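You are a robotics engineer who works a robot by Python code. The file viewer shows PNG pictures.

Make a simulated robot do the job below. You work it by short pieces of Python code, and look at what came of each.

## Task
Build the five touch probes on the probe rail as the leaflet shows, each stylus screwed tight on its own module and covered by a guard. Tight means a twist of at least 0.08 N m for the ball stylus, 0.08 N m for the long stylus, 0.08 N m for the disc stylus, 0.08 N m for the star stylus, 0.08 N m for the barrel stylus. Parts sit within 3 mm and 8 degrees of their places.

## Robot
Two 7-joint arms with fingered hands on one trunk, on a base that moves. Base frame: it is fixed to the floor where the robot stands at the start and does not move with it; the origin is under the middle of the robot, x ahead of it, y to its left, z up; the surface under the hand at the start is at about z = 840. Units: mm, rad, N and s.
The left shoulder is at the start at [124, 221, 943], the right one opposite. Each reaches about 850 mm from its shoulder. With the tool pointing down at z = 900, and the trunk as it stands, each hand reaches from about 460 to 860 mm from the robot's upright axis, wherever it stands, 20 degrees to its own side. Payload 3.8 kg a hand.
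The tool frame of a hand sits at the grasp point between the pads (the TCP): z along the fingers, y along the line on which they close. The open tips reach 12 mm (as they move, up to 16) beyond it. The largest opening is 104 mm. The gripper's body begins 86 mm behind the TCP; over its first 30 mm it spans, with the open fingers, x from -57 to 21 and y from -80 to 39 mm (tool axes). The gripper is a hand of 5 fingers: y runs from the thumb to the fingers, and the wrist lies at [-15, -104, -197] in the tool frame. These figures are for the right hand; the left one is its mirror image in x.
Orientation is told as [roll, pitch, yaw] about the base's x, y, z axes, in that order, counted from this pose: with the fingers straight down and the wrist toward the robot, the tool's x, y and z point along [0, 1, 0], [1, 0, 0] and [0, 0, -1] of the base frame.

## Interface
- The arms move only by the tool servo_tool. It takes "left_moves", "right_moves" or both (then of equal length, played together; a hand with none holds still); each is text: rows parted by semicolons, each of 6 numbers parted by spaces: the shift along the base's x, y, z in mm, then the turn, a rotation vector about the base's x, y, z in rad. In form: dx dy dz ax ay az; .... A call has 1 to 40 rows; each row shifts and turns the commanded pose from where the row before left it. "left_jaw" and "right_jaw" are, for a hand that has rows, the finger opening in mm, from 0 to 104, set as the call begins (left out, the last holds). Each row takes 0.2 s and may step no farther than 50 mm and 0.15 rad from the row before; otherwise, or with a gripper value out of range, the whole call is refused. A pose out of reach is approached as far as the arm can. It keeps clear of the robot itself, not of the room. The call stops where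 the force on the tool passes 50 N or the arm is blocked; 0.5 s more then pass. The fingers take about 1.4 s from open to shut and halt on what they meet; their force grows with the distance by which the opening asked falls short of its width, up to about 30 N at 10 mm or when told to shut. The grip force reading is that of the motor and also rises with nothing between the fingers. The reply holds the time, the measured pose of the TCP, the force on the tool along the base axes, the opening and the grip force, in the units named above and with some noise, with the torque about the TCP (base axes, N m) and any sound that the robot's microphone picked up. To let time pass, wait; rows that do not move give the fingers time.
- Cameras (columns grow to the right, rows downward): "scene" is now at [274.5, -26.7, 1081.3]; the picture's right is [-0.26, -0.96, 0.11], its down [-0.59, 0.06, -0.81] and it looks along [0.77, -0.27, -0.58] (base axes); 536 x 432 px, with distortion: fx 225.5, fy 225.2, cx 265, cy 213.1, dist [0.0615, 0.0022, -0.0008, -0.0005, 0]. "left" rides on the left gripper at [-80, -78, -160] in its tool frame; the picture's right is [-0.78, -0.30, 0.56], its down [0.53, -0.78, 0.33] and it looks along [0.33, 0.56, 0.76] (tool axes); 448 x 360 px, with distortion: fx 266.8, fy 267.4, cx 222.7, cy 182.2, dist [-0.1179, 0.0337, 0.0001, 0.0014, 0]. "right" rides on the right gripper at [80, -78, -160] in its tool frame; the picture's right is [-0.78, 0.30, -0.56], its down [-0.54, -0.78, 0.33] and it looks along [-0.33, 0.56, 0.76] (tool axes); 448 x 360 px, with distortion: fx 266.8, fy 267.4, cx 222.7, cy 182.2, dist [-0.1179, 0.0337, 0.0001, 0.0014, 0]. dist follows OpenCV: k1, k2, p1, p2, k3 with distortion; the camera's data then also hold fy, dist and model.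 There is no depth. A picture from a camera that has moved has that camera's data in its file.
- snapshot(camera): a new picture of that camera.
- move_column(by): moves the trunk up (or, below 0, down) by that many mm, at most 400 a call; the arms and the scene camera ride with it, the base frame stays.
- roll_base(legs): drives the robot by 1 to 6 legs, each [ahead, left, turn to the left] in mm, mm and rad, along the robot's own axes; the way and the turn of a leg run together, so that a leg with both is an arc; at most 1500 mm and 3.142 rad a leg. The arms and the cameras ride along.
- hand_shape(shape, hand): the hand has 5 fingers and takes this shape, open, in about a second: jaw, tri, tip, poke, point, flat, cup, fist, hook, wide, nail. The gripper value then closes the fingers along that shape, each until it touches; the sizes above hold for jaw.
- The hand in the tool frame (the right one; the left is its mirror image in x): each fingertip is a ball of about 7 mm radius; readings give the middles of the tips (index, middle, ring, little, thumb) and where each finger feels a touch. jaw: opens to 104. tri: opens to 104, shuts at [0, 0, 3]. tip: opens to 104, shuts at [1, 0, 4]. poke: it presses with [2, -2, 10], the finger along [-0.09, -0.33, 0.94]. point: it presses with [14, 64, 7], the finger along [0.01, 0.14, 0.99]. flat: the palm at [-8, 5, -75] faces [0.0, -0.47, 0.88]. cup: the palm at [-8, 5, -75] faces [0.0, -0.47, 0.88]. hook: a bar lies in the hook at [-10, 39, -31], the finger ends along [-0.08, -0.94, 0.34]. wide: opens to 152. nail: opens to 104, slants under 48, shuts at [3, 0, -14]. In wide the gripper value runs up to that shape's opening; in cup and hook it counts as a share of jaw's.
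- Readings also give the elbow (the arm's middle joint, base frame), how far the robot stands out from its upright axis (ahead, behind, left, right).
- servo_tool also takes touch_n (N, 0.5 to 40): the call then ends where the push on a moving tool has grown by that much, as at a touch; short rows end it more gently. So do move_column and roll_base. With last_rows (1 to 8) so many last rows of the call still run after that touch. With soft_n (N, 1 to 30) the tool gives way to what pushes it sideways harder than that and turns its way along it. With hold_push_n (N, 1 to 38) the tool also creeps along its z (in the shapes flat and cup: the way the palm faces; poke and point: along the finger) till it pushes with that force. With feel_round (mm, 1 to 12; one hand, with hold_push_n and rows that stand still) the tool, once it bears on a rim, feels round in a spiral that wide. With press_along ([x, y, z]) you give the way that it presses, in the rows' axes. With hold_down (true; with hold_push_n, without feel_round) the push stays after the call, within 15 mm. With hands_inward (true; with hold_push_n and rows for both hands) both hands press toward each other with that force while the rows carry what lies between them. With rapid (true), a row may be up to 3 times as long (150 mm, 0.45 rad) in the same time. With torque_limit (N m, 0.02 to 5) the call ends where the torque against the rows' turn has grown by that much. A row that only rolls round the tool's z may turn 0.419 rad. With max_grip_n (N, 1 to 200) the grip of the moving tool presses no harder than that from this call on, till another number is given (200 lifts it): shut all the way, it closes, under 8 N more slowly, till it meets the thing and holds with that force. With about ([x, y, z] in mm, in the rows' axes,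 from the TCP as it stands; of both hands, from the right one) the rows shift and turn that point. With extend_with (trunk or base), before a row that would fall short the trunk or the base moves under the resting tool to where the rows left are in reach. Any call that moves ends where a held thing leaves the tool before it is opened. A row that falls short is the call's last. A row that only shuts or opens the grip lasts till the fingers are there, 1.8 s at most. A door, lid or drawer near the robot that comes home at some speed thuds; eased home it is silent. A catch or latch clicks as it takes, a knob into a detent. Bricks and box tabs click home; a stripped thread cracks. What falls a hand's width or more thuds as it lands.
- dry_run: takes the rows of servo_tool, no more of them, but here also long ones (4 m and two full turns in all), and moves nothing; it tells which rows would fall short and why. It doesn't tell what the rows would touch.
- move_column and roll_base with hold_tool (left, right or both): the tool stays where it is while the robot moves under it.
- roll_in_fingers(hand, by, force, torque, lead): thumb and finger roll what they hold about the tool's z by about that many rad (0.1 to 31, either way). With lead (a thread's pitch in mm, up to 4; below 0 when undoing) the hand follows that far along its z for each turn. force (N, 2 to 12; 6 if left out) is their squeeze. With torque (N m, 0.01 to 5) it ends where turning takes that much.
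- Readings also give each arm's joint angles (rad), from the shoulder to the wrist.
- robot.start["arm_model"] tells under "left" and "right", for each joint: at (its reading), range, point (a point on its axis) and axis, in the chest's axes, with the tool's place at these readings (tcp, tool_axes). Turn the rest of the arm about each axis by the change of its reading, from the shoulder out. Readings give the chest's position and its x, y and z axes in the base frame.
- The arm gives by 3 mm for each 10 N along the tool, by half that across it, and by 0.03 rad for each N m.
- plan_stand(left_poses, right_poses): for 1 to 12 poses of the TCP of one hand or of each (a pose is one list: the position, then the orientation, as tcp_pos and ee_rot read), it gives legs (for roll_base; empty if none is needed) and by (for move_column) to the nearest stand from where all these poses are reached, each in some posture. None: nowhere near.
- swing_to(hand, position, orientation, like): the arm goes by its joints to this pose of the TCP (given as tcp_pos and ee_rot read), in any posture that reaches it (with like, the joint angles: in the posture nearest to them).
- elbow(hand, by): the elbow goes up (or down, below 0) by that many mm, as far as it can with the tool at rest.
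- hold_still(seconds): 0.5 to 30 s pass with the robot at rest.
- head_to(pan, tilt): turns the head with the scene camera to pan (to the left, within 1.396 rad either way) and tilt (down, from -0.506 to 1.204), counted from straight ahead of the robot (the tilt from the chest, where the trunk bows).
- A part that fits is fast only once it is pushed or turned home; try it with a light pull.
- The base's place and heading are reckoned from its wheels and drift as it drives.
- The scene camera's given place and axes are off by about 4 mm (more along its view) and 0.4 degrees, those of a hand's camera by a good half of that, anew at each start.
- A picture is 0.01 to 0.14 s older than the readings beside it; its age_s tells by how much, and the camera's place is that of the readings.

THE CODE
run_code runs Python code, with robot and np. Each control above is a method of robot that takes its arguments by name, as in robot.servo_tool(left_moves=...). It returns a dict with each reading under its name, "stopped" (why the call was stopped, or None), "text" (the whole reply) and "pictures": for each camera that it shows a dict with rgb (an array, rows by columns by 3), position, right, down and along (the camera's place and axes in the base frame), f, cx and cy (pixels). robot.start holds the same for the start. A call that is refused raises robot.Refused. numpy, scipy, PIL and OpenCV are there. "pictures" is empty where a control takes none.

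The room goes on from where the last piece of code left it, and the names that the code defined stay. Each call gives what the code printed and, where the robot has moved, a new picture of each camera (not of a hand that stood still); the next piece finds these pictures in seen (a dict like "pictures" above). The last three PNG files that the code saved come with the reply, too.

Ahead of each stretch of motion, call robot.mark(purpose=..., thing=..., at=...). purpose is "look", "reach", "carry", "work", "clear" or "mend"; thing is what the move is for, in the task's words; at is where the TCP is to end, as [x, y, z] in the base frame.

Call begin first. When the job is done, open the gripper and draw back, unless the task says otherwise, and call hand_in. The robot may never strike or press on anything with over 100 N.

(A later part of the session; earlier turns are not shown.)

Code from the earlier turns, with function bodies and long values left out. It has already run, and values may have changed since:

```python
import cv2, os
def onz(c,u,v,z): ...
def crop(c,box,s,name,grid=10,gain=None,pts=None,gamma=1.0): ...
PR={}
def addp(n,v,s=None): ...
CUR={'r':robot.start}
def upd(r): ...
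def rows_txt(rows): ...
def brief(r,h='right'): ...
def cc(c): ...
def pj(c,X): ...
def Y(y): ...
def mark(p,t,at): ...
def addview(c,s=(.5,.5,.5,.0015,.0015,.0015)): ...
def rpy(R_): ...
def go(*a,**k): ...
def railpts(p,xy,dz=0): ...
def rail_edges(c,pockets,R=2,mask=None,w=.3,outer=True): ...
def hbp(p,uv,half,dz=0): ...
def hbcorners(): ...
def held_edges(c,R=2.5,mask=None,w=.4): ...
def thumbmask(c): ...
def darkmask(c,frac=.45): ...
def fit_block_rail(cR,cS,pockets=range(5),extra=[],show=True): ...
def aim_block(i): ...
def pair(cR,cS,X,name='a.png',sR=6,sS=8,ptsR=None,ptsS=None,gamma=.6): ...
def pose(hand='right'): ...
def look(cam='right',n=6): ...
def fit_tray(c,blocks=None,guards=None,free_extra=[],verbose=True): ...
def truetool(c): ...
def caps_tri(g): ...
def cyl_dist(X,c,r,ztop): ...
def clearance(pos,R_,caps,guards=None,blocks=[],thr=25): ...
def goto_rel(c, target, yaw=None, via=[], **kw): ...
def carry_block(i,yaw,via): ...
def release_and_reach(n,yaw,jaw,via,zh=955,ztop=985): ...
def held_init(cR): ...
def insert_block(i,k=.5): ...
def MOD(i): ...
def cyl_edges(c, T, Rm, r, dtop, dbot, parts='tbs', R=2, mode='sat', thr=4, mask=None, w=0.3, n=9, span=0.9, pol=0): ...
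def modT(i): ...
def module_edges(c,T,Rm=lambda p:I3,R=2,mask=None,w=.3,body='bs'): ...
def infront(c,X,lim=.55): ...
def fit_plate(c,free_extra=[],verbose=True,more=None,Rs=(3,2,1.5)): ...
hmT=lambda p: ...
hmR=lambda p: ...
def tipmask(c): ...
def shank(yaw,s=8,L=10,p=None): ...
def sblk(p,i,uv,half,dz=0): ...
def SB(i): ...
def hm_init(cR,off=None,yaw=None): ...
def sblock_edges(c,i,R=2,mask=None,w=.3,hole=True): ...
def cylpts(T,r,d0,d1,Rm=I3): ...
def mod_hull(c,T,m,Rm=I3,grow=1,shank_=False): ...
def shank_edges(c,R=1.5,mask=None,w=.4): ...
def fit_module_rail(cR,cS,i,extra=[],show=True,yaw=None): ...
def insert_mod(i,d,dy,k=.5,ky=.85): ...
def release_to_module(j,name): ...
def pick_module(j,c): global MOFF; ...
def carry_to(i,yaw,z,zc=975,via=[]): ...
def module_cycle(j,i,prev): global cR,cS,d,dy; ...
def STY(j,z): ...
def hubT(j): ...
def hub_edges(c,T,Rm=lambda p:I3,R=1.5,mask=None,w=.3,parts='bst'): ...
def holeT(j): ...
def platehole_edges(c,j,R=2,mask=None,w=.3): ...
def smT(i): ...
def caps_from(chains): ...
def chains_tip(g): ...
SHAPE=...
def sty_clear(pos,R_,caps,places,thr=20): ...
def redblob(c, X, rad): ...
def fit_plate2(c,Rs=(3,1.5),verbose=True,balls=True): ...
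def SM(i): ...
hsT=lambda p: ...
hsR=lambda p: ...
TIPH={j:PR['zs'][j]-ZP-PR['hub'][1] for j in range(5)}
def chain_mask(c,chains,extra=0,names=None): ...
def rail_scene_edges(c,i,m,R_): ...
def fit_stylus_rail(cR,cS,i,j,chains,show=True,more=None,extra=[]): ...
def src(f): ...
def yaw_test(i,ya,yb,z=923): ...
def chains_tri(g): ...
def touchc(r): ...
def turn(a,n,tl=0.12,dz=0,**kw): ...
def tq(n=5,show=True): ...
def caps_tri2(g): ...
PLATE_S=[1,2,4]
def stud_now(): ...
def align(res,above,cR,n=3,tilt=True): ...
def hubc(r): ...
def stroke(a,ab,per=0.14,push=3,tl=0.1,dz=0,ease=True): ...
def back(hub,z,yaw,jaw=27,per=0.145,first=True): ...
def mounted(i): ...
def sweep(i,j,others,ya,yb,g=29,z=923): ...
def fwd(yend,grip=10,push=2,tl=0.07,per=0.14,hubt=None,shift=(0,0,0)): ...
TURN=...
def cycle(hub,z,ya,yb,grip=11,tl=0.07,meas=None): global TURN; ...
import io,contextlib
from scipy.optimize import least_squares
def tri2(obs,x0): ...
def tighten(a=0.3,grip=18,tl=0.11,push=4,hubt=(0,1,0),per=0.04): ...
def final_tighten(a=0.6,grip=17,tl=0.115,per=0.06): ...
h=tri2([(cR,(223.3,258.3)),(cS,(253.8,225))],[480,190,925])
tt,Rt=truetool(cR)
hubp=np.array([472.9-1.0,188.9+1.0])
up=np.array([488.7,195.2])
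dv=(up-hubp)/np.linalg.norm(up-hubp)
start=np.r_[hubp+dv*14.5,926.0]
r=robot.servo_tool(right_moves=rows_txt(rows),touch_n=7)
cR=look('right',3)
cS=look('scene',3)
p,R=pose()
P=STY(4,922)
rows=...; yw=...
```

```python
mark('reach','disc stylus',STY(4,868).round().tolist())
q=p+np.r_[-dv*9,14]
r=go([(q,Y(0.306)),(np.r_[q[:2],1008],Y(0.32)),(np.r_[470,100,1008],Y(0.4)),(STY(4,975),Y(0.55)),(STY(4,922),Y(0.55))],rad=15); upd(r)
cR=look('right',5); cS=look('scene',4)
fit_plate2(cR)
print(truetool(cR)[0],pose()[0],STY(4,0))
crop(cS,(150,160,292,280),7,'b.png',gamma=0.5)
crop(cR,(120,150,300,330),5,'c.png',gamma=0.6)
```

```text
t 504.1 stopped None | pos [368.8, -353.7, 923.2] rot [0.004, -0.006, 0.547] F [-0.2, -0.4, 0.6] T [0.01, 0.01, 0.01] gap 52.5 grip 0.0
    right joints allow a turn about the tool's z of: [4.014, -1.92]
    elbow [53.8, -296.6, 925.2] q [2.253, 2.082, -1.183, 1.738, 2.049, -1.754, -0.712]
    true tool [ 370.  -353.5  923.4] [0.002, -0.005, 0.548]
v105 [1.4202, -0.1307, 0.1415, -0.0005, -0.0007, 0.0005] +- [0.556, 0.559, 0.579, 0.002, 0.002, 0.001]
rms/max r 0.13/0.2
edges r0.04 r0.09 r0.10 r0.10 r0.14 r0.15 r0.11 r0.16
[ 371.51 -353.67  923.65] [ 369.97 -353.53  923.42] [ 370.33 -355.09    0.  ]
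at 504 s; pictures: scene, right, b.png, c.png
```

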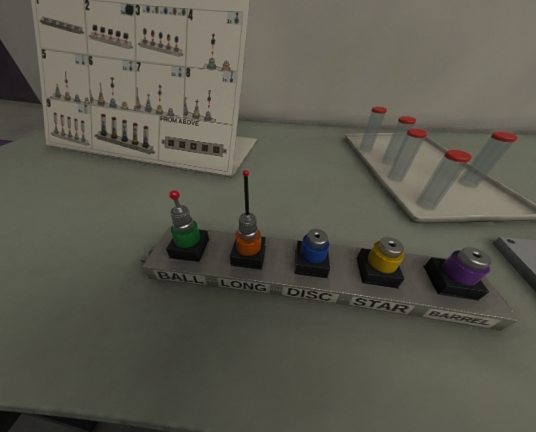

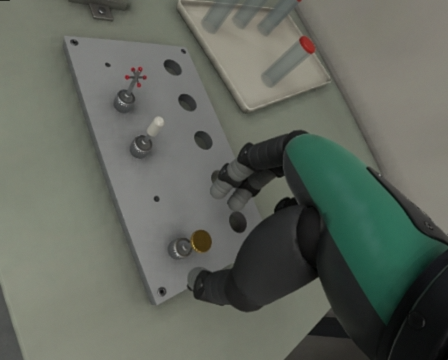

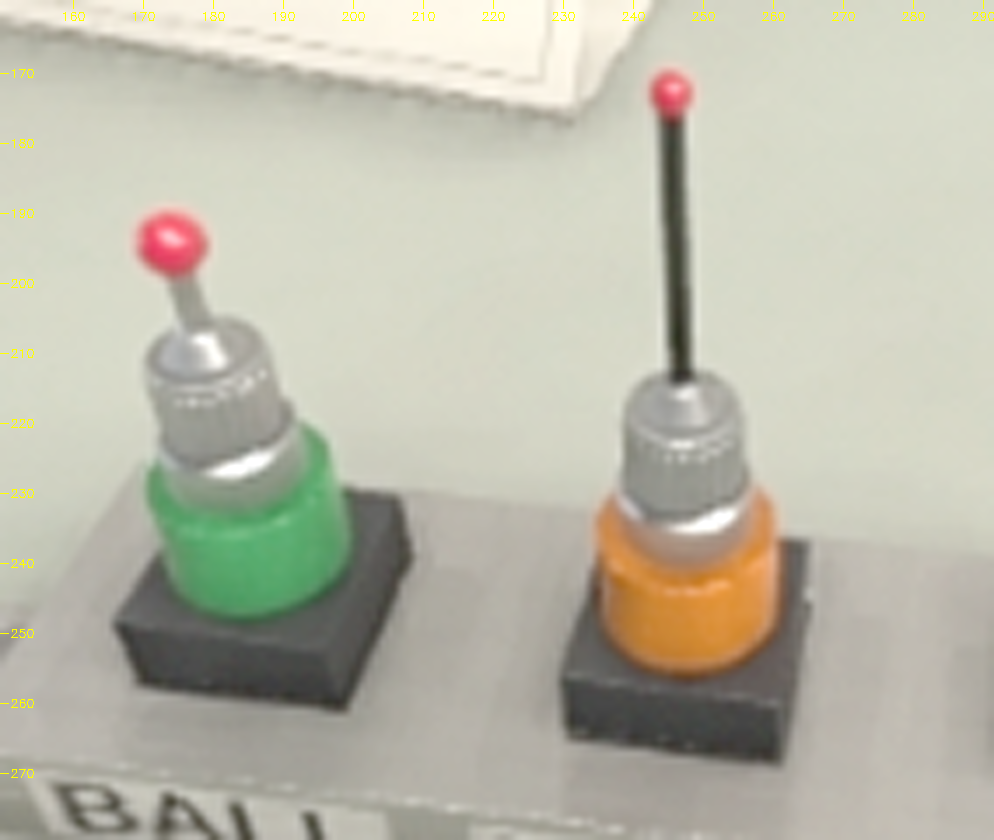

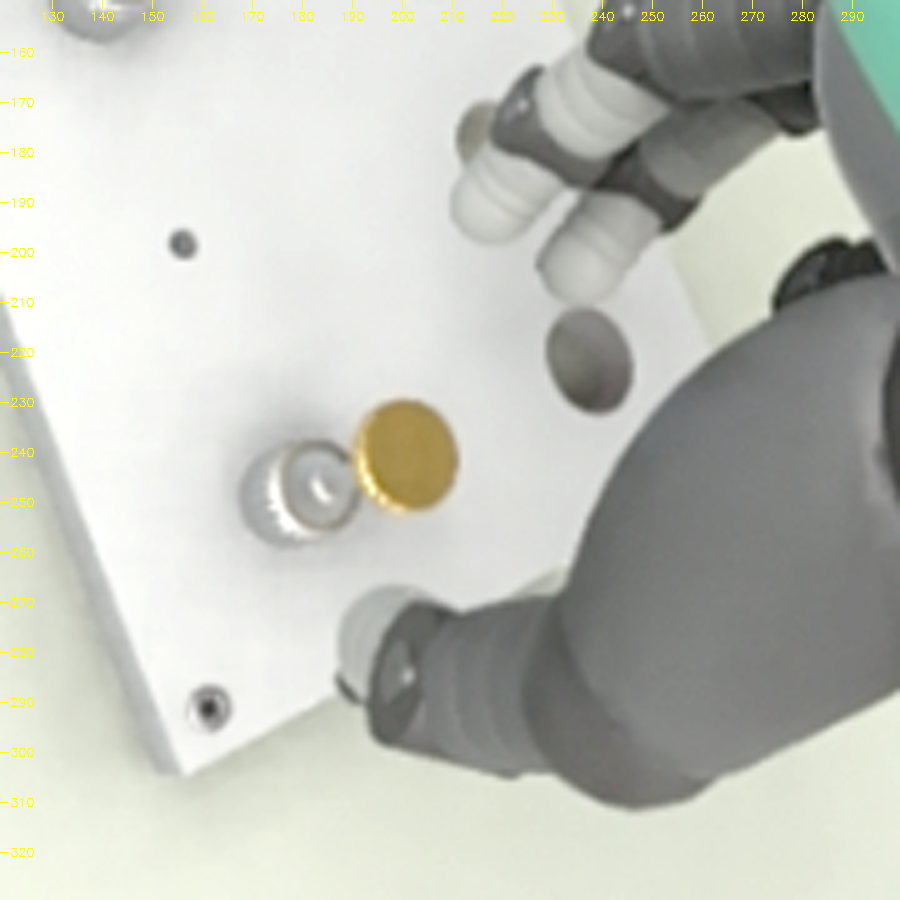

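```python
def pick_down(j,cR,yw,z=868.3):
    tg=STY(j,z)-1.2*Y(yw)[:,1]-0.3*Y(yw)[:,0]
    r=goto_rel(cR,tg,yw,step=18,jaw=28); upd(r)
    c=look('right',4)
    fit_plate2(c)
    tt,Rt=truetool(c); ht=Rt.T@(STY(j,855.6+14.7)-tt)
    print(tt,pose()[0],'hub top in tool',ht)
    crop(c,(160,170,290,300),7,'c.png',gamma=0.6)
    return c,ht
cR,ht=pick_down(4,cR,0.55)
```

```text
t 505.6 stopped None | pos [370.2, -355.4, 867.1] rot [0.003, -0.005, 0.557] F [0.1, 0.0, -0.3] T [0.03, -0.02, -0.03] gap 29.4 grip 0.1
    right joints allow a turn about the tool's z of: [4.014, -2.094]
    elbow [32.5, -282.8, 913.6] q [2.25, 2.187, -1.339, 1.817, 2.04, -1.625, -0.81]
    true tool [ 369.8 -355.7  867.2] [0.002, -0.005, 0.556]
v106 [0.7844, 0.9051, 0.0265, 0.0002, -0.0002, 0.0005] +- [0.481, 0.493, 0.552, 0.002, 0.002, 0.002]
rms/max r 0.05/0.1
edges r0.10 r0.04 r0.14 r0.16 r0.14 r0.14
[ 370.64 -354.72  867.23] [ 369.82 -355.72  867.2 ] hub top in tool [-0.14 -0.44 -3.07]
at 506 s; pictures: scene, right, c.png
```

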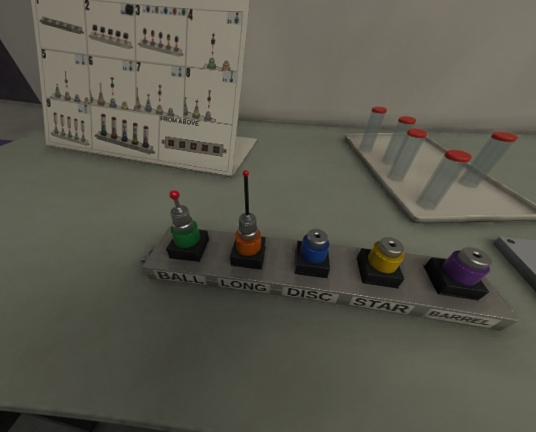

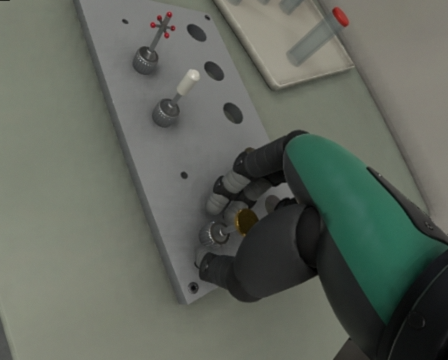

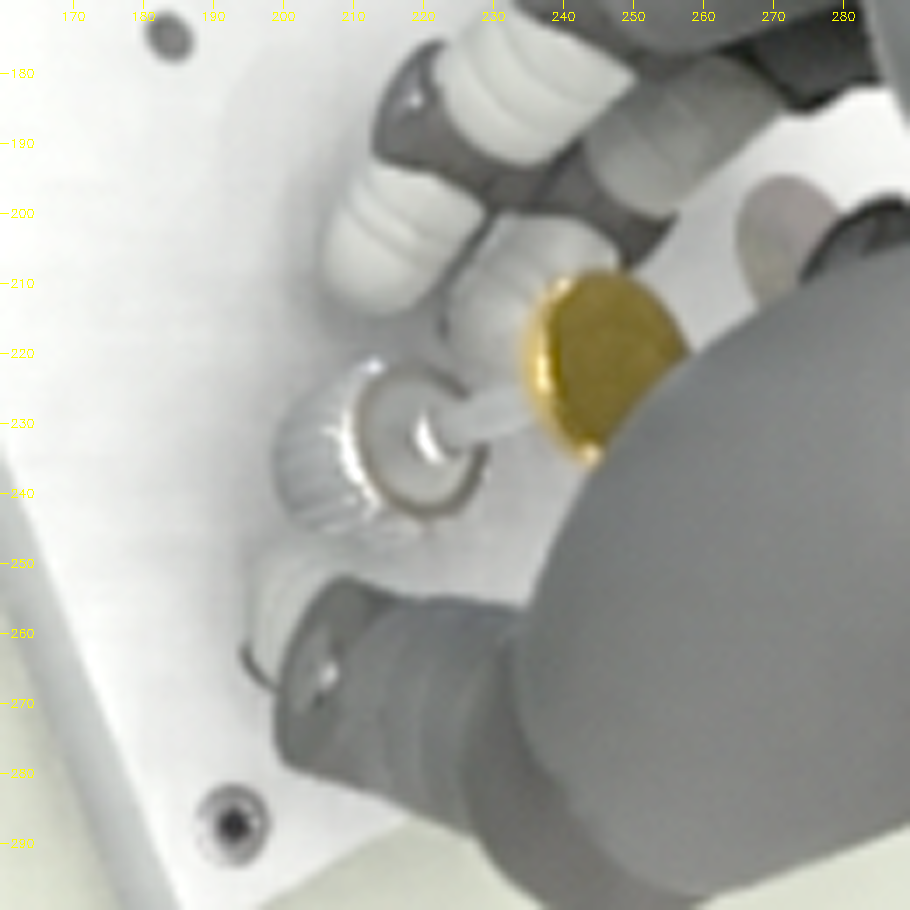

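```python
def grab_and_carry(ht,i,name,yw0,yw1=1.4,zc=985,zh=938):
    p,R=pose()
    d=R@np.array([ht[0]-0.3,ht[1]-1.0,0]); d[2]=ht[2]*-1-2.5
    r=robot.servo_tool(right_moves=rows_txt([np.r_[d,0,0,0]]),right_jaw=19,max_grip_n=9); upd(r)
    r=robot.servo_tool(right_moves='0 0 0 0 0 0',right_jaw=0,max_grip_n=9); upd(r); brief(r); print(hubc(r))
    if sum(t is not None for t in (r.get('right_touch') or []))<3 or r['right_finger_gap']<7:
        print('grip not good'); return None
    p,R=pose(); H=SM(i).copy(); H[2]=zh; H[:2]+=[-2.0,-1.5]
    mark('carry',name,[round(H[0]),round(H[1]),927])
    r=go([(np.r_[p[:2],zc],Y(yw0)),(np.r_[H[:2],zc],Y(yw1)),(H,Y(yw1))],rad=35); upd(r)
    return r
r=grab_and_carry(ht,2,'disc stylus',0.55)
PLATE_S=[1,2]
cR=look('right',5); cS=look('scene',5)
res=fit_stylus_rail(cR,cS,2,4,chains_tri(12))
print(res,PR['hs'],PR['sm2'],SM(2),truetool(cR)[0],pose()[0],TIPH,SHAPE[4])
```

```text
t 507.4 stopped None | pos [368.2, -356.5, 867.6] rot [0.003, -0.005, 0.557] F [-0.2, -0.6, 0.4] T [-0.01, 0.02, 0.0] gap 10.8 grip 9.2
    right_mean force: [0.29, -0.39, 0.35]
    right_touch: [[5.7, 8.5, 4.5], [-5.6, 8.0, 4.6], -, -, [-0.6, -6.8, 3.1]]
    right joints allow a turn about the tool's z of: [4.014, -2.094]
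(array([0.11, 1.6 , 3.3 ]), np.float64(14.227266994694112))
t 511.5 stopped None | pos [475.9, 120.7, 937.1] rot [0.002, 0.0, 1.398] F [-0.1, 0.7, -0.3] T [-0.01, -0.02, -0.01] gap 10.6 grip 9.1
    right_touch: [[5.6, 7.0, 3.7], [-5.9, 8.2, 4.5], -, -, [-0.5, -7.0, 2.6]]
    right joints allow a turn about the tool's z of: [1.222, -2.618]
    elbow [360.5, -251.8, 978.2] q [2.042, 0.949, -1.033, 2.117, 2.016, -1.403, -0.113]
    true tool [475.2 120.6 936.7] [0.001, 0.0, 1.397]
v107 [1.7904, 1.0196, -0.7371, -0.0, -0.0006, -0.0006] +- [0.499, 0.455, 0.666, 0.002, 0.002, 0.002]
hs [478.1855, 121.8061, 938.0878, 0.0127, 0.0001] +- [0.715, 0.555, 0.782, 0.054, 0.053]
sm2 [0.1653, -0.6325, 1.3433] +- [0.259, 0.241, 0.352]
rms/max 
edges s0.17 s0.47 s0.71 s0.55 s0.78 s0.29 s0.36 s0.58 s0.27 s0.86 s0.46 s0.22 s0.60 s0.35 s0.52 s0.30 s0.32 s0.50 s0.37 s0.35 s0.35 s0.32 s0.46 s0.78 r0.71 r0.87 r0.81 s0.93 s1.10 s0.83
to go [-0.8  -0.08 -7.17] tilt [0.013, 0.0] hub top in tool [-1.03  0.43 -2.03]
[-0.8  -0.08 -7.17] [478.19 121.81 938.09   0.01   0.  ] [ 0.17 -0.63  1.34] [477.38 121.99 910.22] [477.09 121.56 936.06] [475.18 120.6  936.75] {0: np.float64(53.120026415992456), 1: np.float64(39.744532897070584), 2: np.float64(38.49583659374626), 3: np.float64(20.289514853547402), 4: np.float64(30.751272015066533)} [(2, 14, 43), (10, 42.5, 45.5)]
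at 511 s; pictures: scene, right, a.png
```

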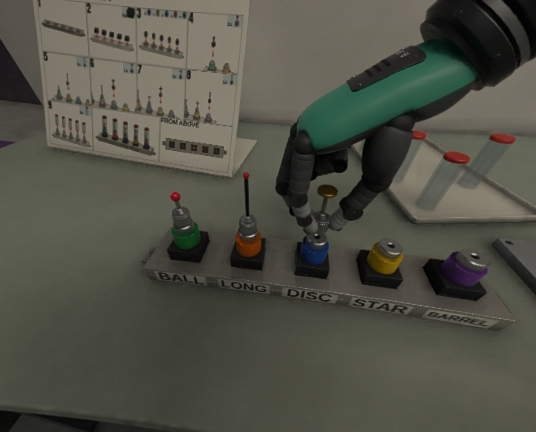

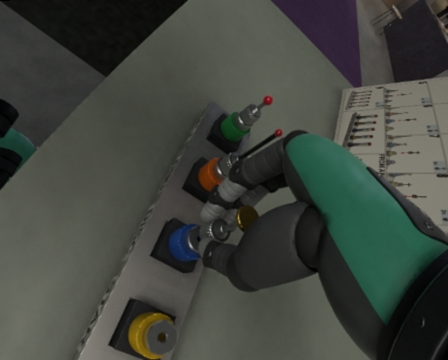

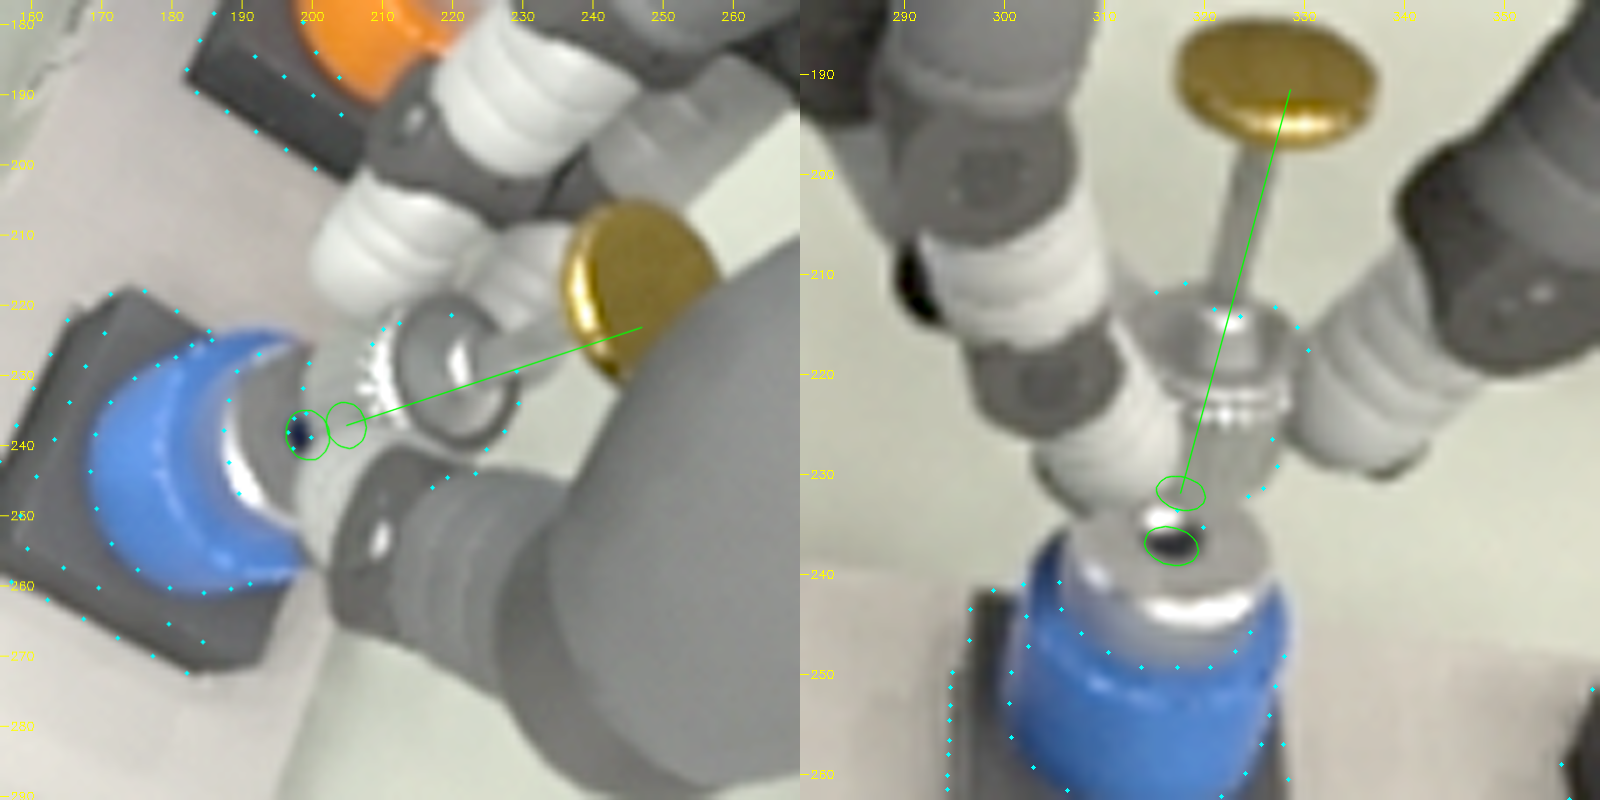

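```python
import dis
ins=list(dis.get_instructions(fit_stylus_rail))
idx=[k for k,x in enumerate(ins) if x.argval in('more','extra') or (isinstance(x.argval,tuple) and ('more' in x.argval or 'extra' in x.argval))]
for k in idx:
    print(' '.join(str(x.argrepr or x.opname) for x in ins[max(0,k-4):k+14])); print('--')
ins=list(dis.get_instructions(hub_edges)); print(' '.join(str(x.argrepr or x.opname) for x in ins))
for cst in hub_edges.__code__.co_consts:
    if hasattr(cst,'co_code'): print(' '.join(str(x.argrepr or x.opname) for x in dis.get_instructions(cst)))
ins=list(dis.get_instructions(module_edges)); print(' '.join(str(x.argrepr or x.opname) for x in ins)[:900])
print(SHAPE)
```

```text
1.0 BUILD_TUPLE CALL POP_TOP more TO_BOOL to L7 EXTENDED_ARG to L2 Eb more PUSH_NULL c, R_ it CALL += Eb EXTENDED_ARG
--
to L7 EXTENDED_ARG to L2 Eb more PUSH_NULL c, R_ it CALL += Eb EXTENDED_ARG to L2 END_FOR POP_TOP solve + NULL cR 'vp'
--
'sm%d' i % BUILD_LIST extra + O E Eb + R_ 1.5 == cR 'vp' BINARY_SUBSCR 'hs' 'sm%d'
--
'sm%d' i % BUILD_LIST extra + ('free', 'obs', 'eobs', 'verbose', 'show') CALL_KW POP_TOP EXTENDED_ARG to L1 END_FOR POP_TOP hsT + NULL PR CALL hsR + NULL PR
--
RESUME cyl_edges + NULL c, T Rm <code object <lambda> at 0x7fbc4951a950, file "code83", line 5> MAKE_FUNCTION <code object <lambda> at 0x7fbc493d85d0, file "code83", line 5> MAKE_FUNCTION <code object <lambda> at 0x7fbc4951aa30, file "code83", line 5> MAKE_FUNCTION parts, R 'gray' 3 mask, w 0.85 ('R', 'mode', 'thr', 'mask', 'w', 'span') CALL_KW RETURN_VALUE
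RESUME p 'hub' BINARY_SUBSCR 0 BINARY_SUBSCR RETURN_VALUE
RESUME 0 p 'hub' BINARY_SUBSCR 0 BINARY_SUBSCR * 0.8 + RETURN_VALUE
RESUME p 'hub' BINARY_SUBSCR 1 BINARY_SUBSCR RETURN_VALUE
RESUME <code object <lambda> at 0x7fbc49519a70, file "code65", line 3> MAKE_FUNCTION md <code object <lambda> at 0x7fbc4951a090, file "code65", line 3> MAKE_FUNCTION z0 <code object <lambda> at 0x7fbc493d8120, file "code65", line 3> MAKE_FUNCTION hb cyl_edges + NULL c, T Rm, md PUSH_NULL 0 CALL hb, md PUSH_NULL 3 CALL body, R mask, w 5 ('R', 'mask', 'w', 'thr') CALL_KW E c 'name' BINARY_SUBSCR 'right' bool(==) to L1 E cyl_edges + NULL c, T Rm, md PUSH_NULL 2 CALL z0, hb 'n' R, mask w 0.6 * 5 ('R', 'mask', 'w', 'thr') CALL_KW += E E cyl_edges + NULL c, T Rm, md PUSH_NULL 2 CALL z0, hb 't' R, mask w 0.6 * 'gray' 5 0.6 ('R', 'mask', 'w', 'mode', 'thr', 'span') CALL_KW += E E cyl_edges + NULL c, T Rm, md PUSH_NULL 4 CALL z0, z0 'nt' min + NULL R 1.5 CALL mask, w 'gray' 5 4 0.75 ('R', 'mask', 'w', 'mode', 'thr', 'n', 'span') CALL_KW += E E RETURN_VALUE E cyl_edges + NULL c, T Rm, md PUSH_NULL
{0: [(1.7, 14, 66), (2.8, 65, 71)], 1: [(2, 14, 52), (12, 42, 47), (2.3, 52, 56.5)], 2: [(2, 14, 36), (5, 35, 53)], 3: [(2, 14, 31), (5, 31, 39.5)], 4: [(2, 14, 43), (10, 42.5, 45.5)]}
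at 511 s; pictures: none, as the robot has not moved
```

```python
addp('dsc',np.array([10.0,30.8,3.0]),(0.4,1.0,0.5))
def thumbmask(c):
    m=np.zeros(c['rgb'].shape[:2],np.uint8)
    if c['name']=='right':
        cv2.fillPoly(m,[np.array([(232,262),(235,243),(243,228),(257,216),(274,207),(300,198),(330,300),(232,300)],np.int32)],1)
    return m.astype(bool)
import cv2
def more_disc(c,R_,it):
    return cyl_edges(c,hsT,hsR,lambda p:p['dsc'][0],lambda p:-p['dsc'][1],lambda p:-p['dsc'][1]+p['dsc'][2],'tb',R=R_*1.6,mode='sat',thr=4,mask=thumbmask(c),w=0.6,n=11,span=0.95)
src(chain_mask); print(type(chain_mask(cR,chains_tri(12))),chain_mask(cR,chains_tri(12)).dtype)
res=fit_stylus_rail(cR,cS,2,4,chains_tri(12),more=more_disc,extra=['dsc'])
print(res,PR['hs'],PR['dsc'])
a=tri2([(cR,(220.7,229.7)),(cS,(321.9,216.7))],[478,120,938]); b=tri2([(cR,(248,219.2)),(cS,(327.2,191.05))],[478,120,968]); print(a,b,(b[0]-a[0])/np.linalg.norm(b[0]-a[0]))
```

```text
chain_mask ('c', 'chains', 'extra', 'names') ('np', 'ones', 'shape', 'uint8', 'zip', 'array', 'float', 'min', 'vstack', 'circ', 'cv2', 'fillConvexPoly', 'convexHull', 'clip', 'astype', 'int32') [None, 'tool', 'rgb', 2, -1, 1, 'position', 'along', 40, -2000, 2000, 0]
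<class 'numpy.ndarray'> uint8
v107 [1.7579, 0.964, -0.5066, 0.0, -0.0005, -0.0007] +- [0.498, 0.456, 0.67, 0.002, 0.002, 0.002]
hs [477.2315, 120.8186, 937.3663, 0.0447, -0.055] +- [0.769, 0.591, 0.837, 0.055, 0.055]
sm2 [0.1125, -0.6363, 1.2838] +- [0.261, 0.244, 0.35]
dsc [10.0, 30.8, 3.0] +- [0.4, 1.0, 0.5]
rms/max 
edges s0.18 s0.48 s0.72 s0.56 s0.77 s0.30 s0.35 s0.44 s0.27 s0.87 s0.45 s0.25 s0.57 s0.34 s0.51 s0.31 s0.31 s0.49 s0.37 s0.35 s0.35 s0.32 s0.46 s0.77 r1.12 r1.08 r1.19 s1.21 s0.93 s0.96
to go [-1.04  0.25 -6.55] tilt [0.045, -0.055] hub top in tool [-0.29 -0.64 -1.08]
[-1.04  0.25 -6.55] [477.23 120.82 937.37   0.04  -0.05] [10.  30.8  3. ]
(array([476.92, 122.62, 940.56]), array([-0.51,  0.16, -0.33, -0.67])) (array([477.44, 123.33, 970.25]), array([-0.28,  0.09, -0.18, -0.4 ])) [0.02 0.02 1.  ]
at 511 s; pictures: a.png
```

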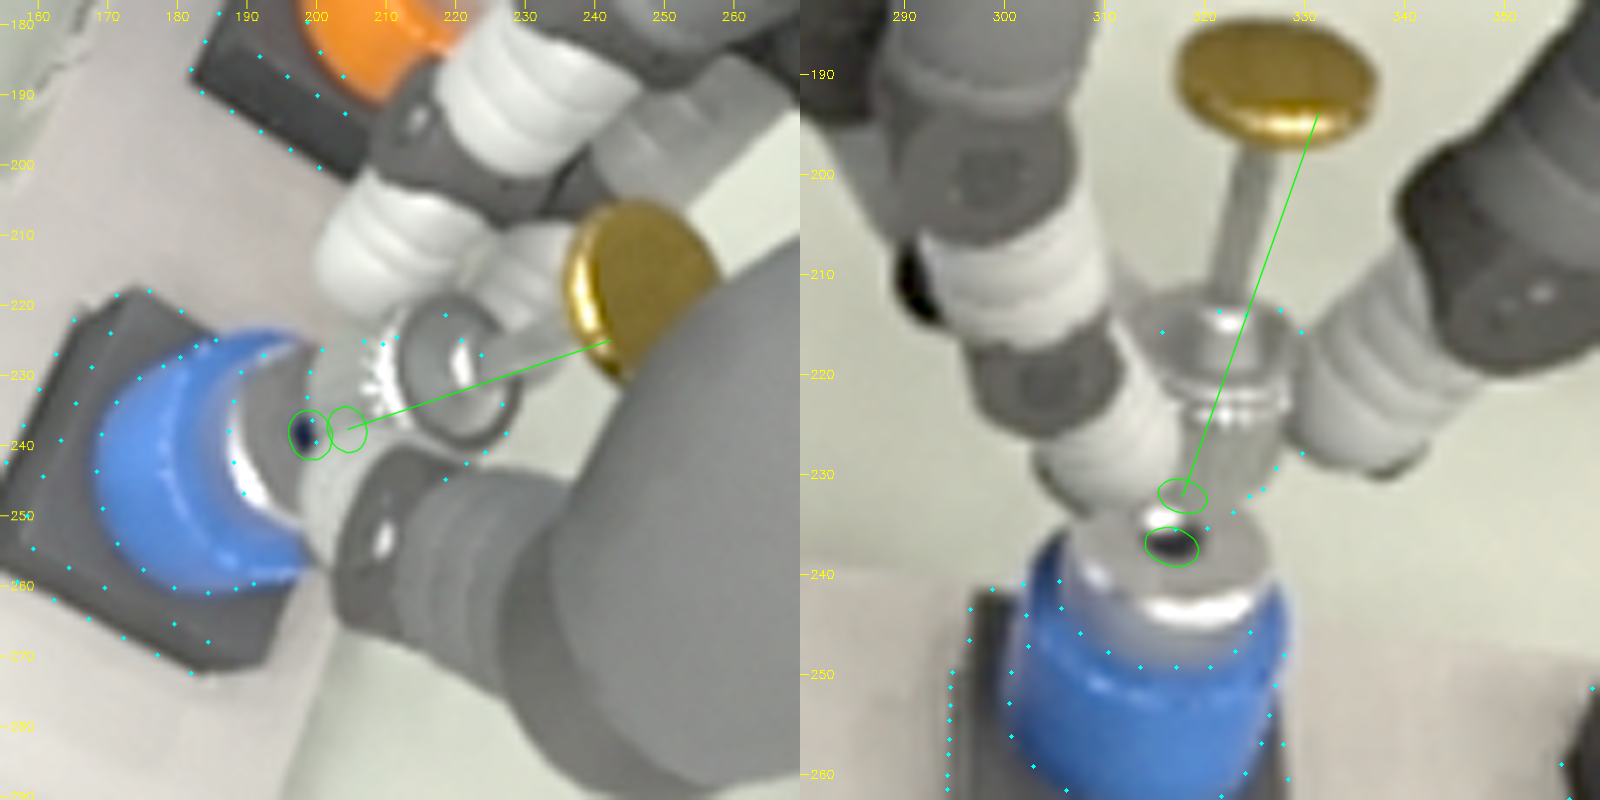

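```python
def thumbmask(c):
    m=np.ones(c['rgb'].shape[:2],np.uint8)
    if c['name']=='right':
        cv2.fillPoly(m,[np.array([(231,262),(234,243),(242,227),(256,215),(273,206),(300,197),(330,300),(231,300)],np.int32)],0)
    return m
SOFF=np.array([0,0,-3.5])
res=fit_stylus_rail(cR,cS,2,4,chains_tri(12),more=more_disc,extra=['dsc'])
print(res,PR['hs'],PR['dsc'],stud_now())
```

```text
v107 [1.7702, 0.8877, -0.5513, 0.0002, -0.0004, -0.0006] +- [0.493, 0.45, 0.528, 0.002, 0.002, 0.002]
hs [475.7256, 123.721, 940.9085, 0.0009, 0.0506] +- [0.447, 0.282, 0.63, 0.008, 0.014]
sm2 [0.1585, -0.6044, 1.3135] +- [0.261, 0.24, 0.349]
dsc [8.4481, 30.3638, 1.8559] +- [0.196, 0.543, 0.398]
rms/max 
edges s0.78 s0.31 s0.33 s0.53 s0.27 s0.88 s0.44 s0.21 s0.58 s0.36 s0.26 s0.33 s0.28 s0.48 s0.40 s0.36 s0.37 s0.30 s0.43 s0.81 r0.81 r0.75 r1.18 r0.15 r0.11 s1.36 s1.05 s0.39 s0.11 s0.18
to go [  2.7   -1.72 -10.04] tilt [0.001, 0.051] hub top in tool [ 1.7   1.99 -4.66]
[  2.7   -1.72 -10.04] [475.73 123.72 940.91   0.     0.05] [ 8.45 30.36  1.86] [474.68 123.74 920.23]
at 511 s; pictures: a.png
```

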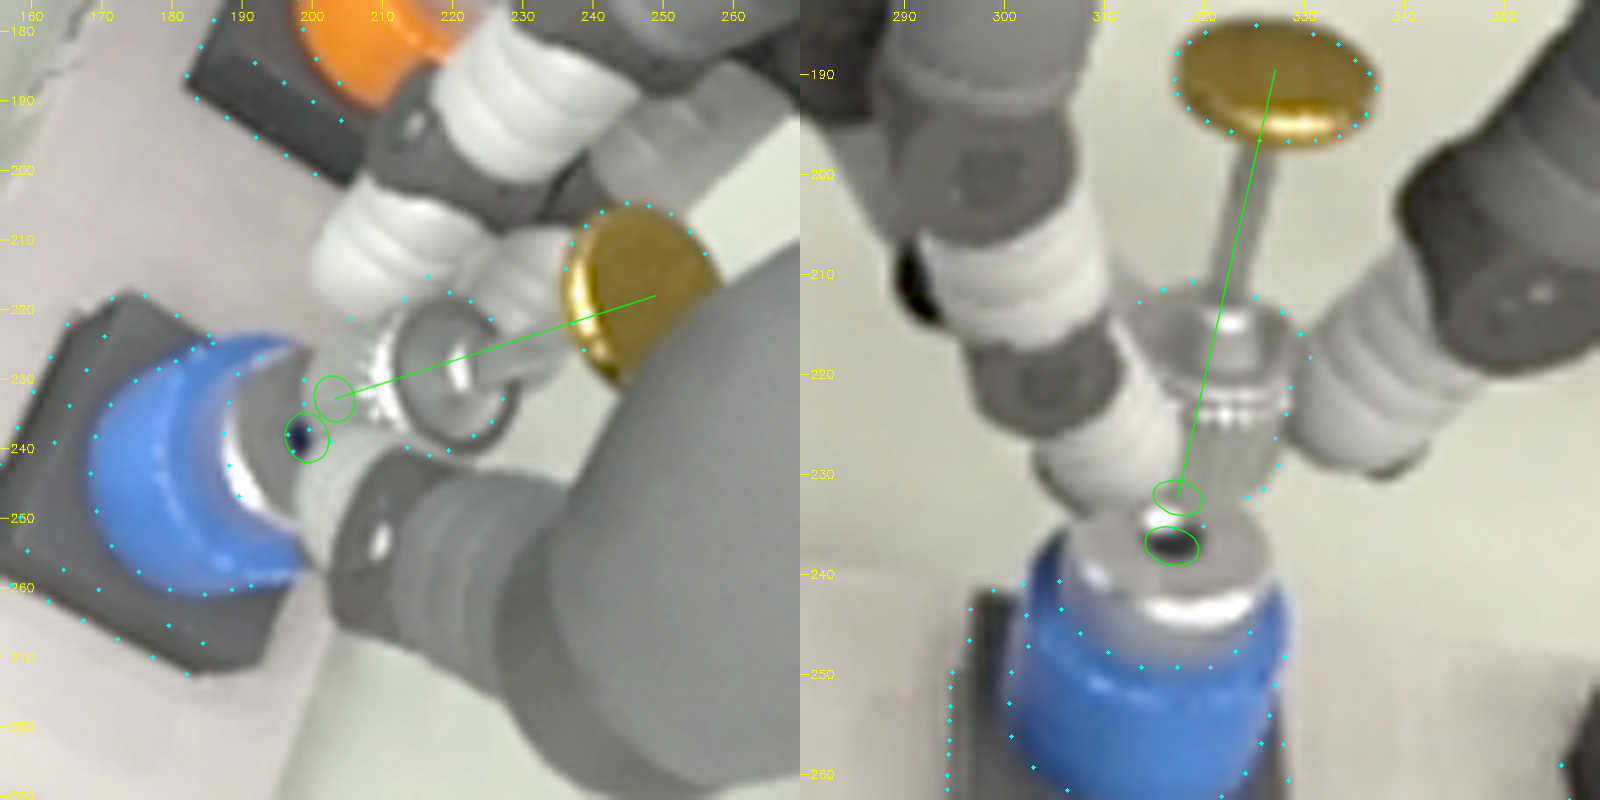

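```python
def triw(cR,uvR,cS,uvS,x0,wv=0.3):
    s=least_squares(lambda X:np.r_[np.ravel(pj(cR,X))-np.array(uvR),(np.ravel(pj(cS,X))-np.array(uvS))*[1,wv]],x0); return s.x,s.fun
def fit_rail_only(cR,cS,i,chains):
    # view offsets and module place from blocks and modules only
    with contextlib.redirect_stdout(io.StringIO()):
        fit_stylus_rail(cR,cS,i,4,chains,show=False) if False else None
HELD={}
def set_held(cR,ring,top):
    tt,Rt=truetool(cR); ax=(top-ring)/np.linalg.norm(top-ring)
    HELD['ring']=Rt.T@(ring-tt); HELD['ax']=Rt.T@ax
    print('ring in tool',HELD['ring'].round(2),'axis in tool',HELD['ax'].round(3))
def held_now(cR,i):
    tt,Rt=truetool(cR); ring=tt+Rt@HELD['ring']; ax=Rt@HELD['ax']; stud=ring-20.7*ax
    off=SM(i)-stud
    print('stud to hole',off.round(2),'axis',ax.round(3),'hub gap %.2f'%(ring[2]-14.7-SM(i)[2]))
    return off,ax,stud-tt
a,fa=triw(cR,(220.7,229.7),cS,(321.9,216.7),[478,120,938]); b,fb=triw(cR,(248,219.2),cS,(327.2,191.05),[478,120,968],wv=1)
print(a,fa,b,fb)
set_held(cR,a,b); held_now(cR,2)
mark('carry','disc stylus',[476,121,927])
r=robot.elbow(hand='right',by=55); upd(r); brief(r); print(r['right_elbow'],r['right_joint angles'])
cR=look('right',5); cS=look('scene',5)
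with contextlib.redirect_stdout(io.StringIO()): fit_stylus_rail(cR,cS,2,4,chains_tri(12),more=more_disc)
off,ax,ab=held_now(cR,2)
```

```text
[476.86 122.52 941.18] [-0.08  0.02 -0.05 -0.34] [477.5  123.33 970.14] [-0.28  0.09 -0.17 -0.39]
ring in tool [ 0.38  1.01 -4.93] axis in tool [-0.02  0.03 -1.  ]
stud to hole [  0.98   0.07 -10.3 ] axis [0.02 0.03 1.  ] hub gap 16.29
t 512.7 stopped None | pos [476.0, 120.7, 937.7] rot [0.0, 0.001, 1.4] F [-0.8, 0.0, -0.1] T [-0.05, -0.01, 0.0] gap 10.6 grip 8.9
    right_touch: [[5.7, 7.8, 4.2], [-7.0, 8.4, 3.9], -, -, [-0.3, -7.0, 2.8]]
[329.7, -262.6, 1027.1] [2.457, 1.019, -1.473, 2.11, 2.196, -1.227, -0.223]
stud to hole [  0.45   0.11 -10.9 ] axis [0.02 0.03 1.  ] hub gap 16.88
at 513 s; pictures: scene, a.png
```

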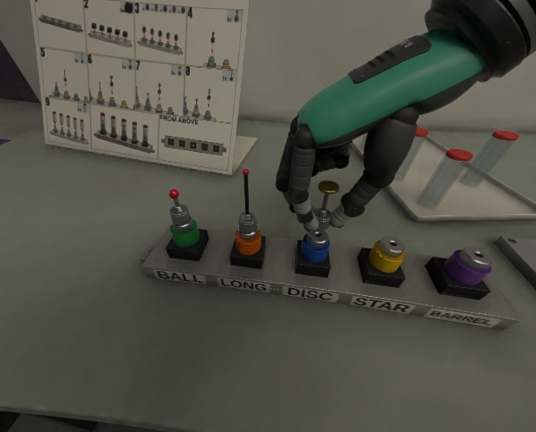

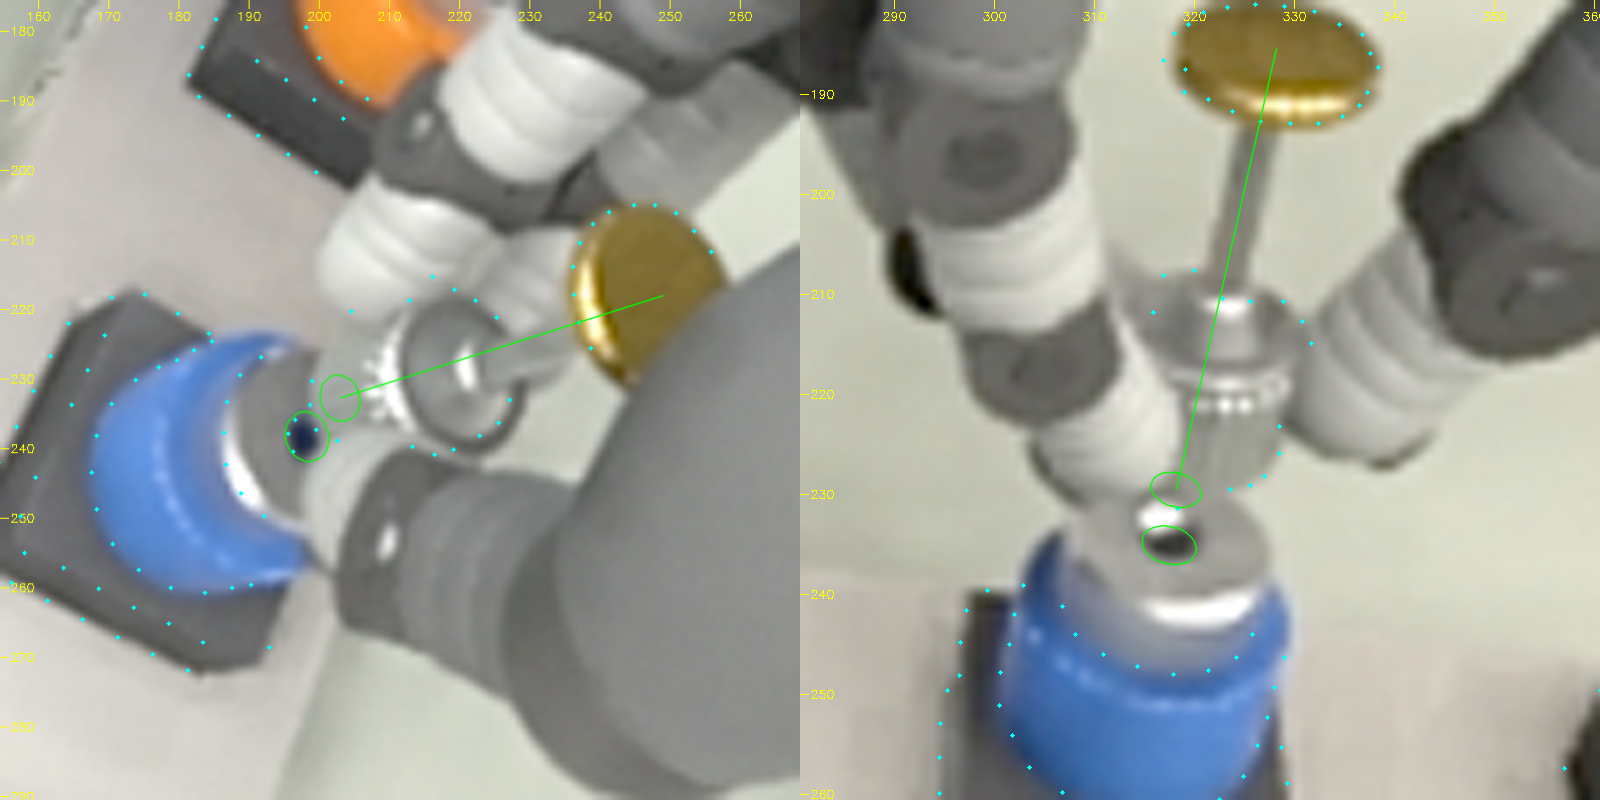

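```python
def lower_in(off,depth=17,n=9):
    rows=[np.r_[off[0]/2,off[1]/2,-2.5,0,0,0]]*2+[np.r_[0,0,-(depth-5)/n,0,0,0]]*n
    r=robot.servo_tool(right_moves=rows_txt(rows),touch_n=2.5); upd(r); brief(r); print(r['right_elbow'])
    return r
r=lower_in(off)
cR=look('right',5); cS=look('scene',5)
with contextlib.redirect_stdout(io.StringIO()): fit_stylus_rail(cR,cS,2,4,chains_tri(12),more=more_disc)
off,ax,ab=held_now(cR,2); print(truetool(cR)[0],pose()[0])
print(robot.dry_run(right_moves=rows_txt([np.r_[0,0,0,0,0,-0.14]]*22))['text'][:200])
```

```text
t 515.2 stopped stopped in row 10 (right hand): the force on the tool changed by as much as was asked; the commanded pose now lies on the row's line, as far along as the tool got | pos [475.5, 120.7, 926.0] rot [0.0, 0.001, 1.4] F [-0.2, -0.8, 0.6] T [0.0, -0.01, -0.04] gap 10.7 grip 9.0
    right_touch: [[6.4, 7.4, 4.1], [-6.1, 7.5, 3.1], -, -, [0.0, -7.1, 3.2]]
    right joints allow a turn about the tool's z of: [1.222, -2.618]
    stopped in row 10 (right hand): the force on the tool changed by as much as was asked; the commanded pose now lies on the row's line, as far along as the tool got
[327.4, -262.5, 1024.9]
stud to hole [0.19 0.43 1.53] axis [0.02 0.03 1.  ] hub gap 4.46
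[478.04 121.66 924.49] [475.9  120.41 925.97]
right hand would fall short: row 10, 11, 12, 13, 14, 15, 16, 17, 18, 19, 20, 21, 22 (row 10: the arm would meet the robot's body; short by 0.0 mm and 0.087 rad; another posture of the arm reaches the
at 515 s; pictures: scene, right, a.png
```

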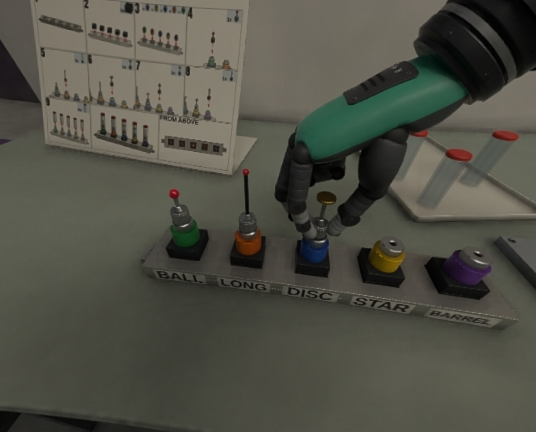

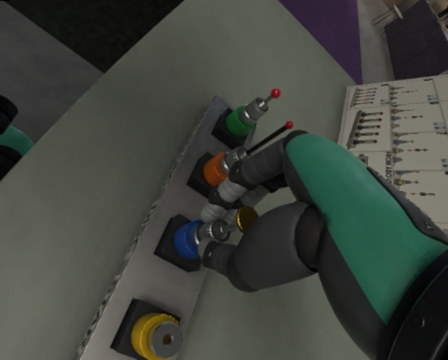

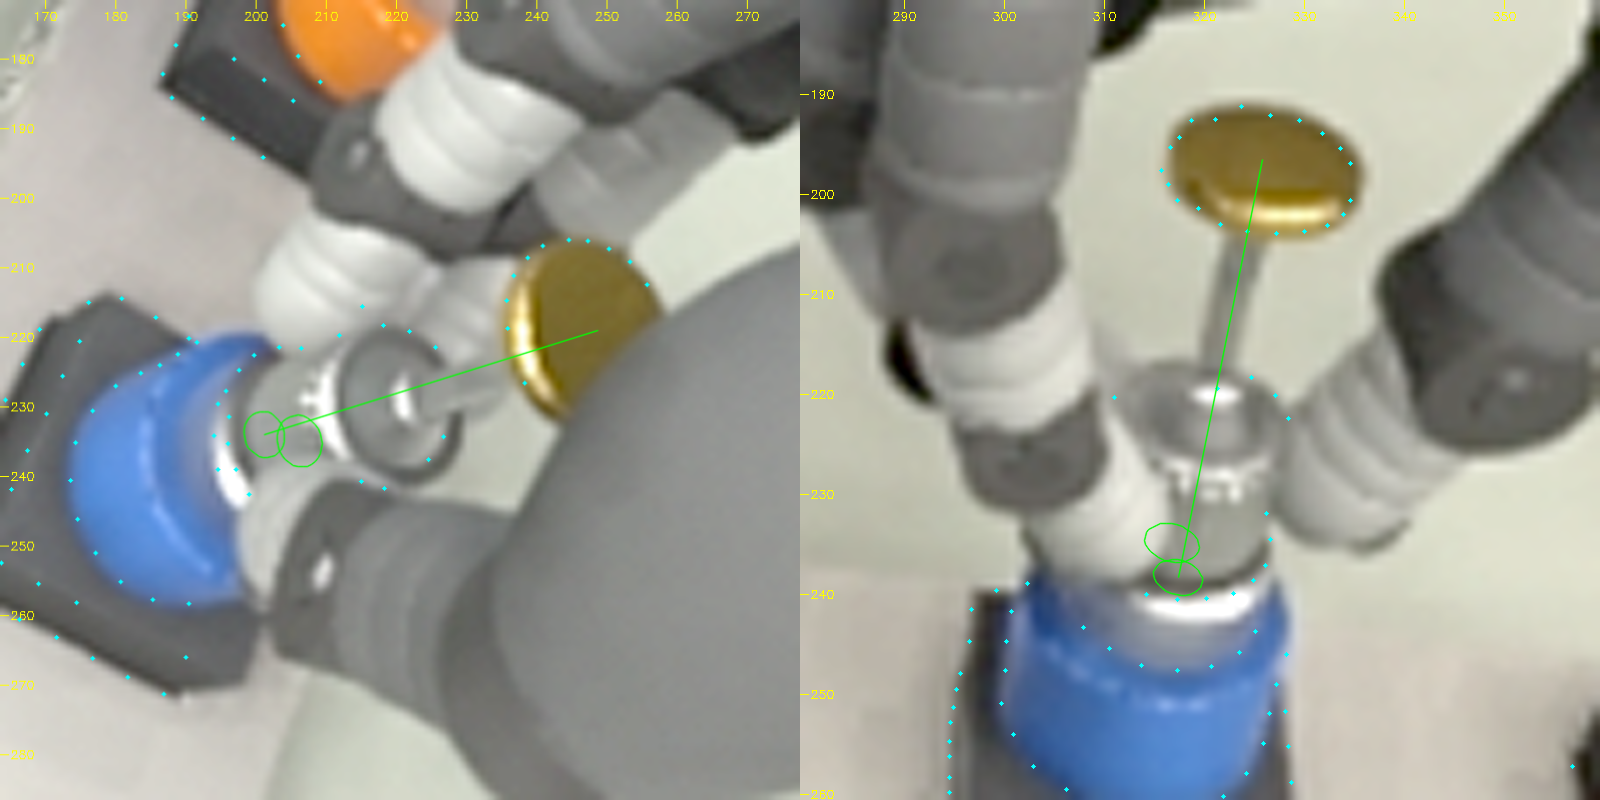

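```python
mark('work','disc stylus',[476,121,925])
r=robot.head_to(pan=-0.15,tilt=-0.05); upd(r)
print(robot.dry_run(right_moves=rows_txt([np.r_[0,0,0,0,0,-0.14]]*22))['text'][:260])
print([l for l in r['text'].split('\n') if 'allow' in l or 'chest' in l])
```

```text
every row is in reach
right fingertips at the last pose, as now bent (base frame): [[484.0, 110.0, 921.0], [466.0, 111.0, 922.0], [452.0, 129.0, 990.0], [441.0, 132.0, 996.0], [479.0, 135.0, 922.0]]
['chest position: [134.5, 192.4, 961.0]', 'chest axes: [[0.9157, 0.0024, -0.4018], [-0.0027, 1.0, -0.0001], [0.4018, 0.0011, 0.9157]]']
at 516 s; pictures: scene
```

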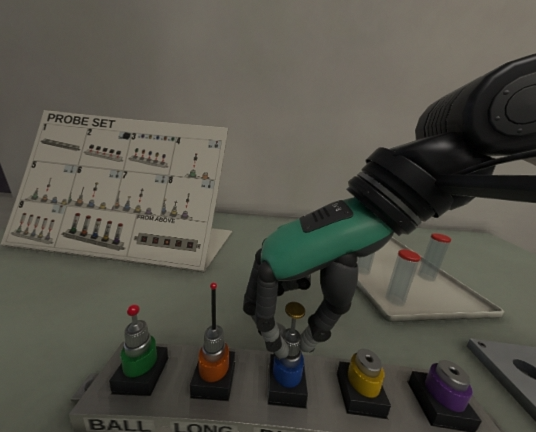

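```python
print(sweep(2,4,[(1,0)],1.5,-1.6))
h=hubc(CUR['r'])[0]; p,R=pose(); HB=(p+R@h)[:2]; print(h,HB)
def first_stroke(yend):
    global TURN
    h=hubc(CUR['r'])[0]; p,R=pose(); y0=rpy(R)[2]; a=yend-y0
    t=robot.dry_run(right_moves=rows_txt([np.r_[0,0,0,0,0,a/22]]*22))['text']
    if not t.startswith('every row'): print('NOT MOVED',t[:260]); return None
    r=stroke(a,R@np.r_[h[:2],0],push=2.5,tl=0.07)
    p,R=pose(); TURN=y0-rpy(R)[2]; print('TURN',TURN,'hub at',p+R@hubc(r)[0])
    return r
r=first_stroke(-1.55)
cR=look('right',3); cS=look('scene',3)
pair(cR,cS,SM(2)+np.array([0,0,10]))
```

```text
{'long': (18.0, 'thumb', np.float64(-1.6)), 'disc': (8.1, 'ring', np.float64(1.5))}
[-0.67  1.18  3.3 ] [476.86 121.45]
t 521.7 None pos [478.0, 123.9, 923.6] rot [0.001, 0.001, -1.55] F [-0.9, -0.3, 1.7] T [-0.02, 0.02, 0.01] grip 8.7 gap 10.7 hub [-0.7  0.8] elb [366.9, -86.9, 1156.9] []
TURN 2.9486051675878517 hub at [477.34 122.62 921.19]
at 522 s; pictures: scene, right, a.png
```

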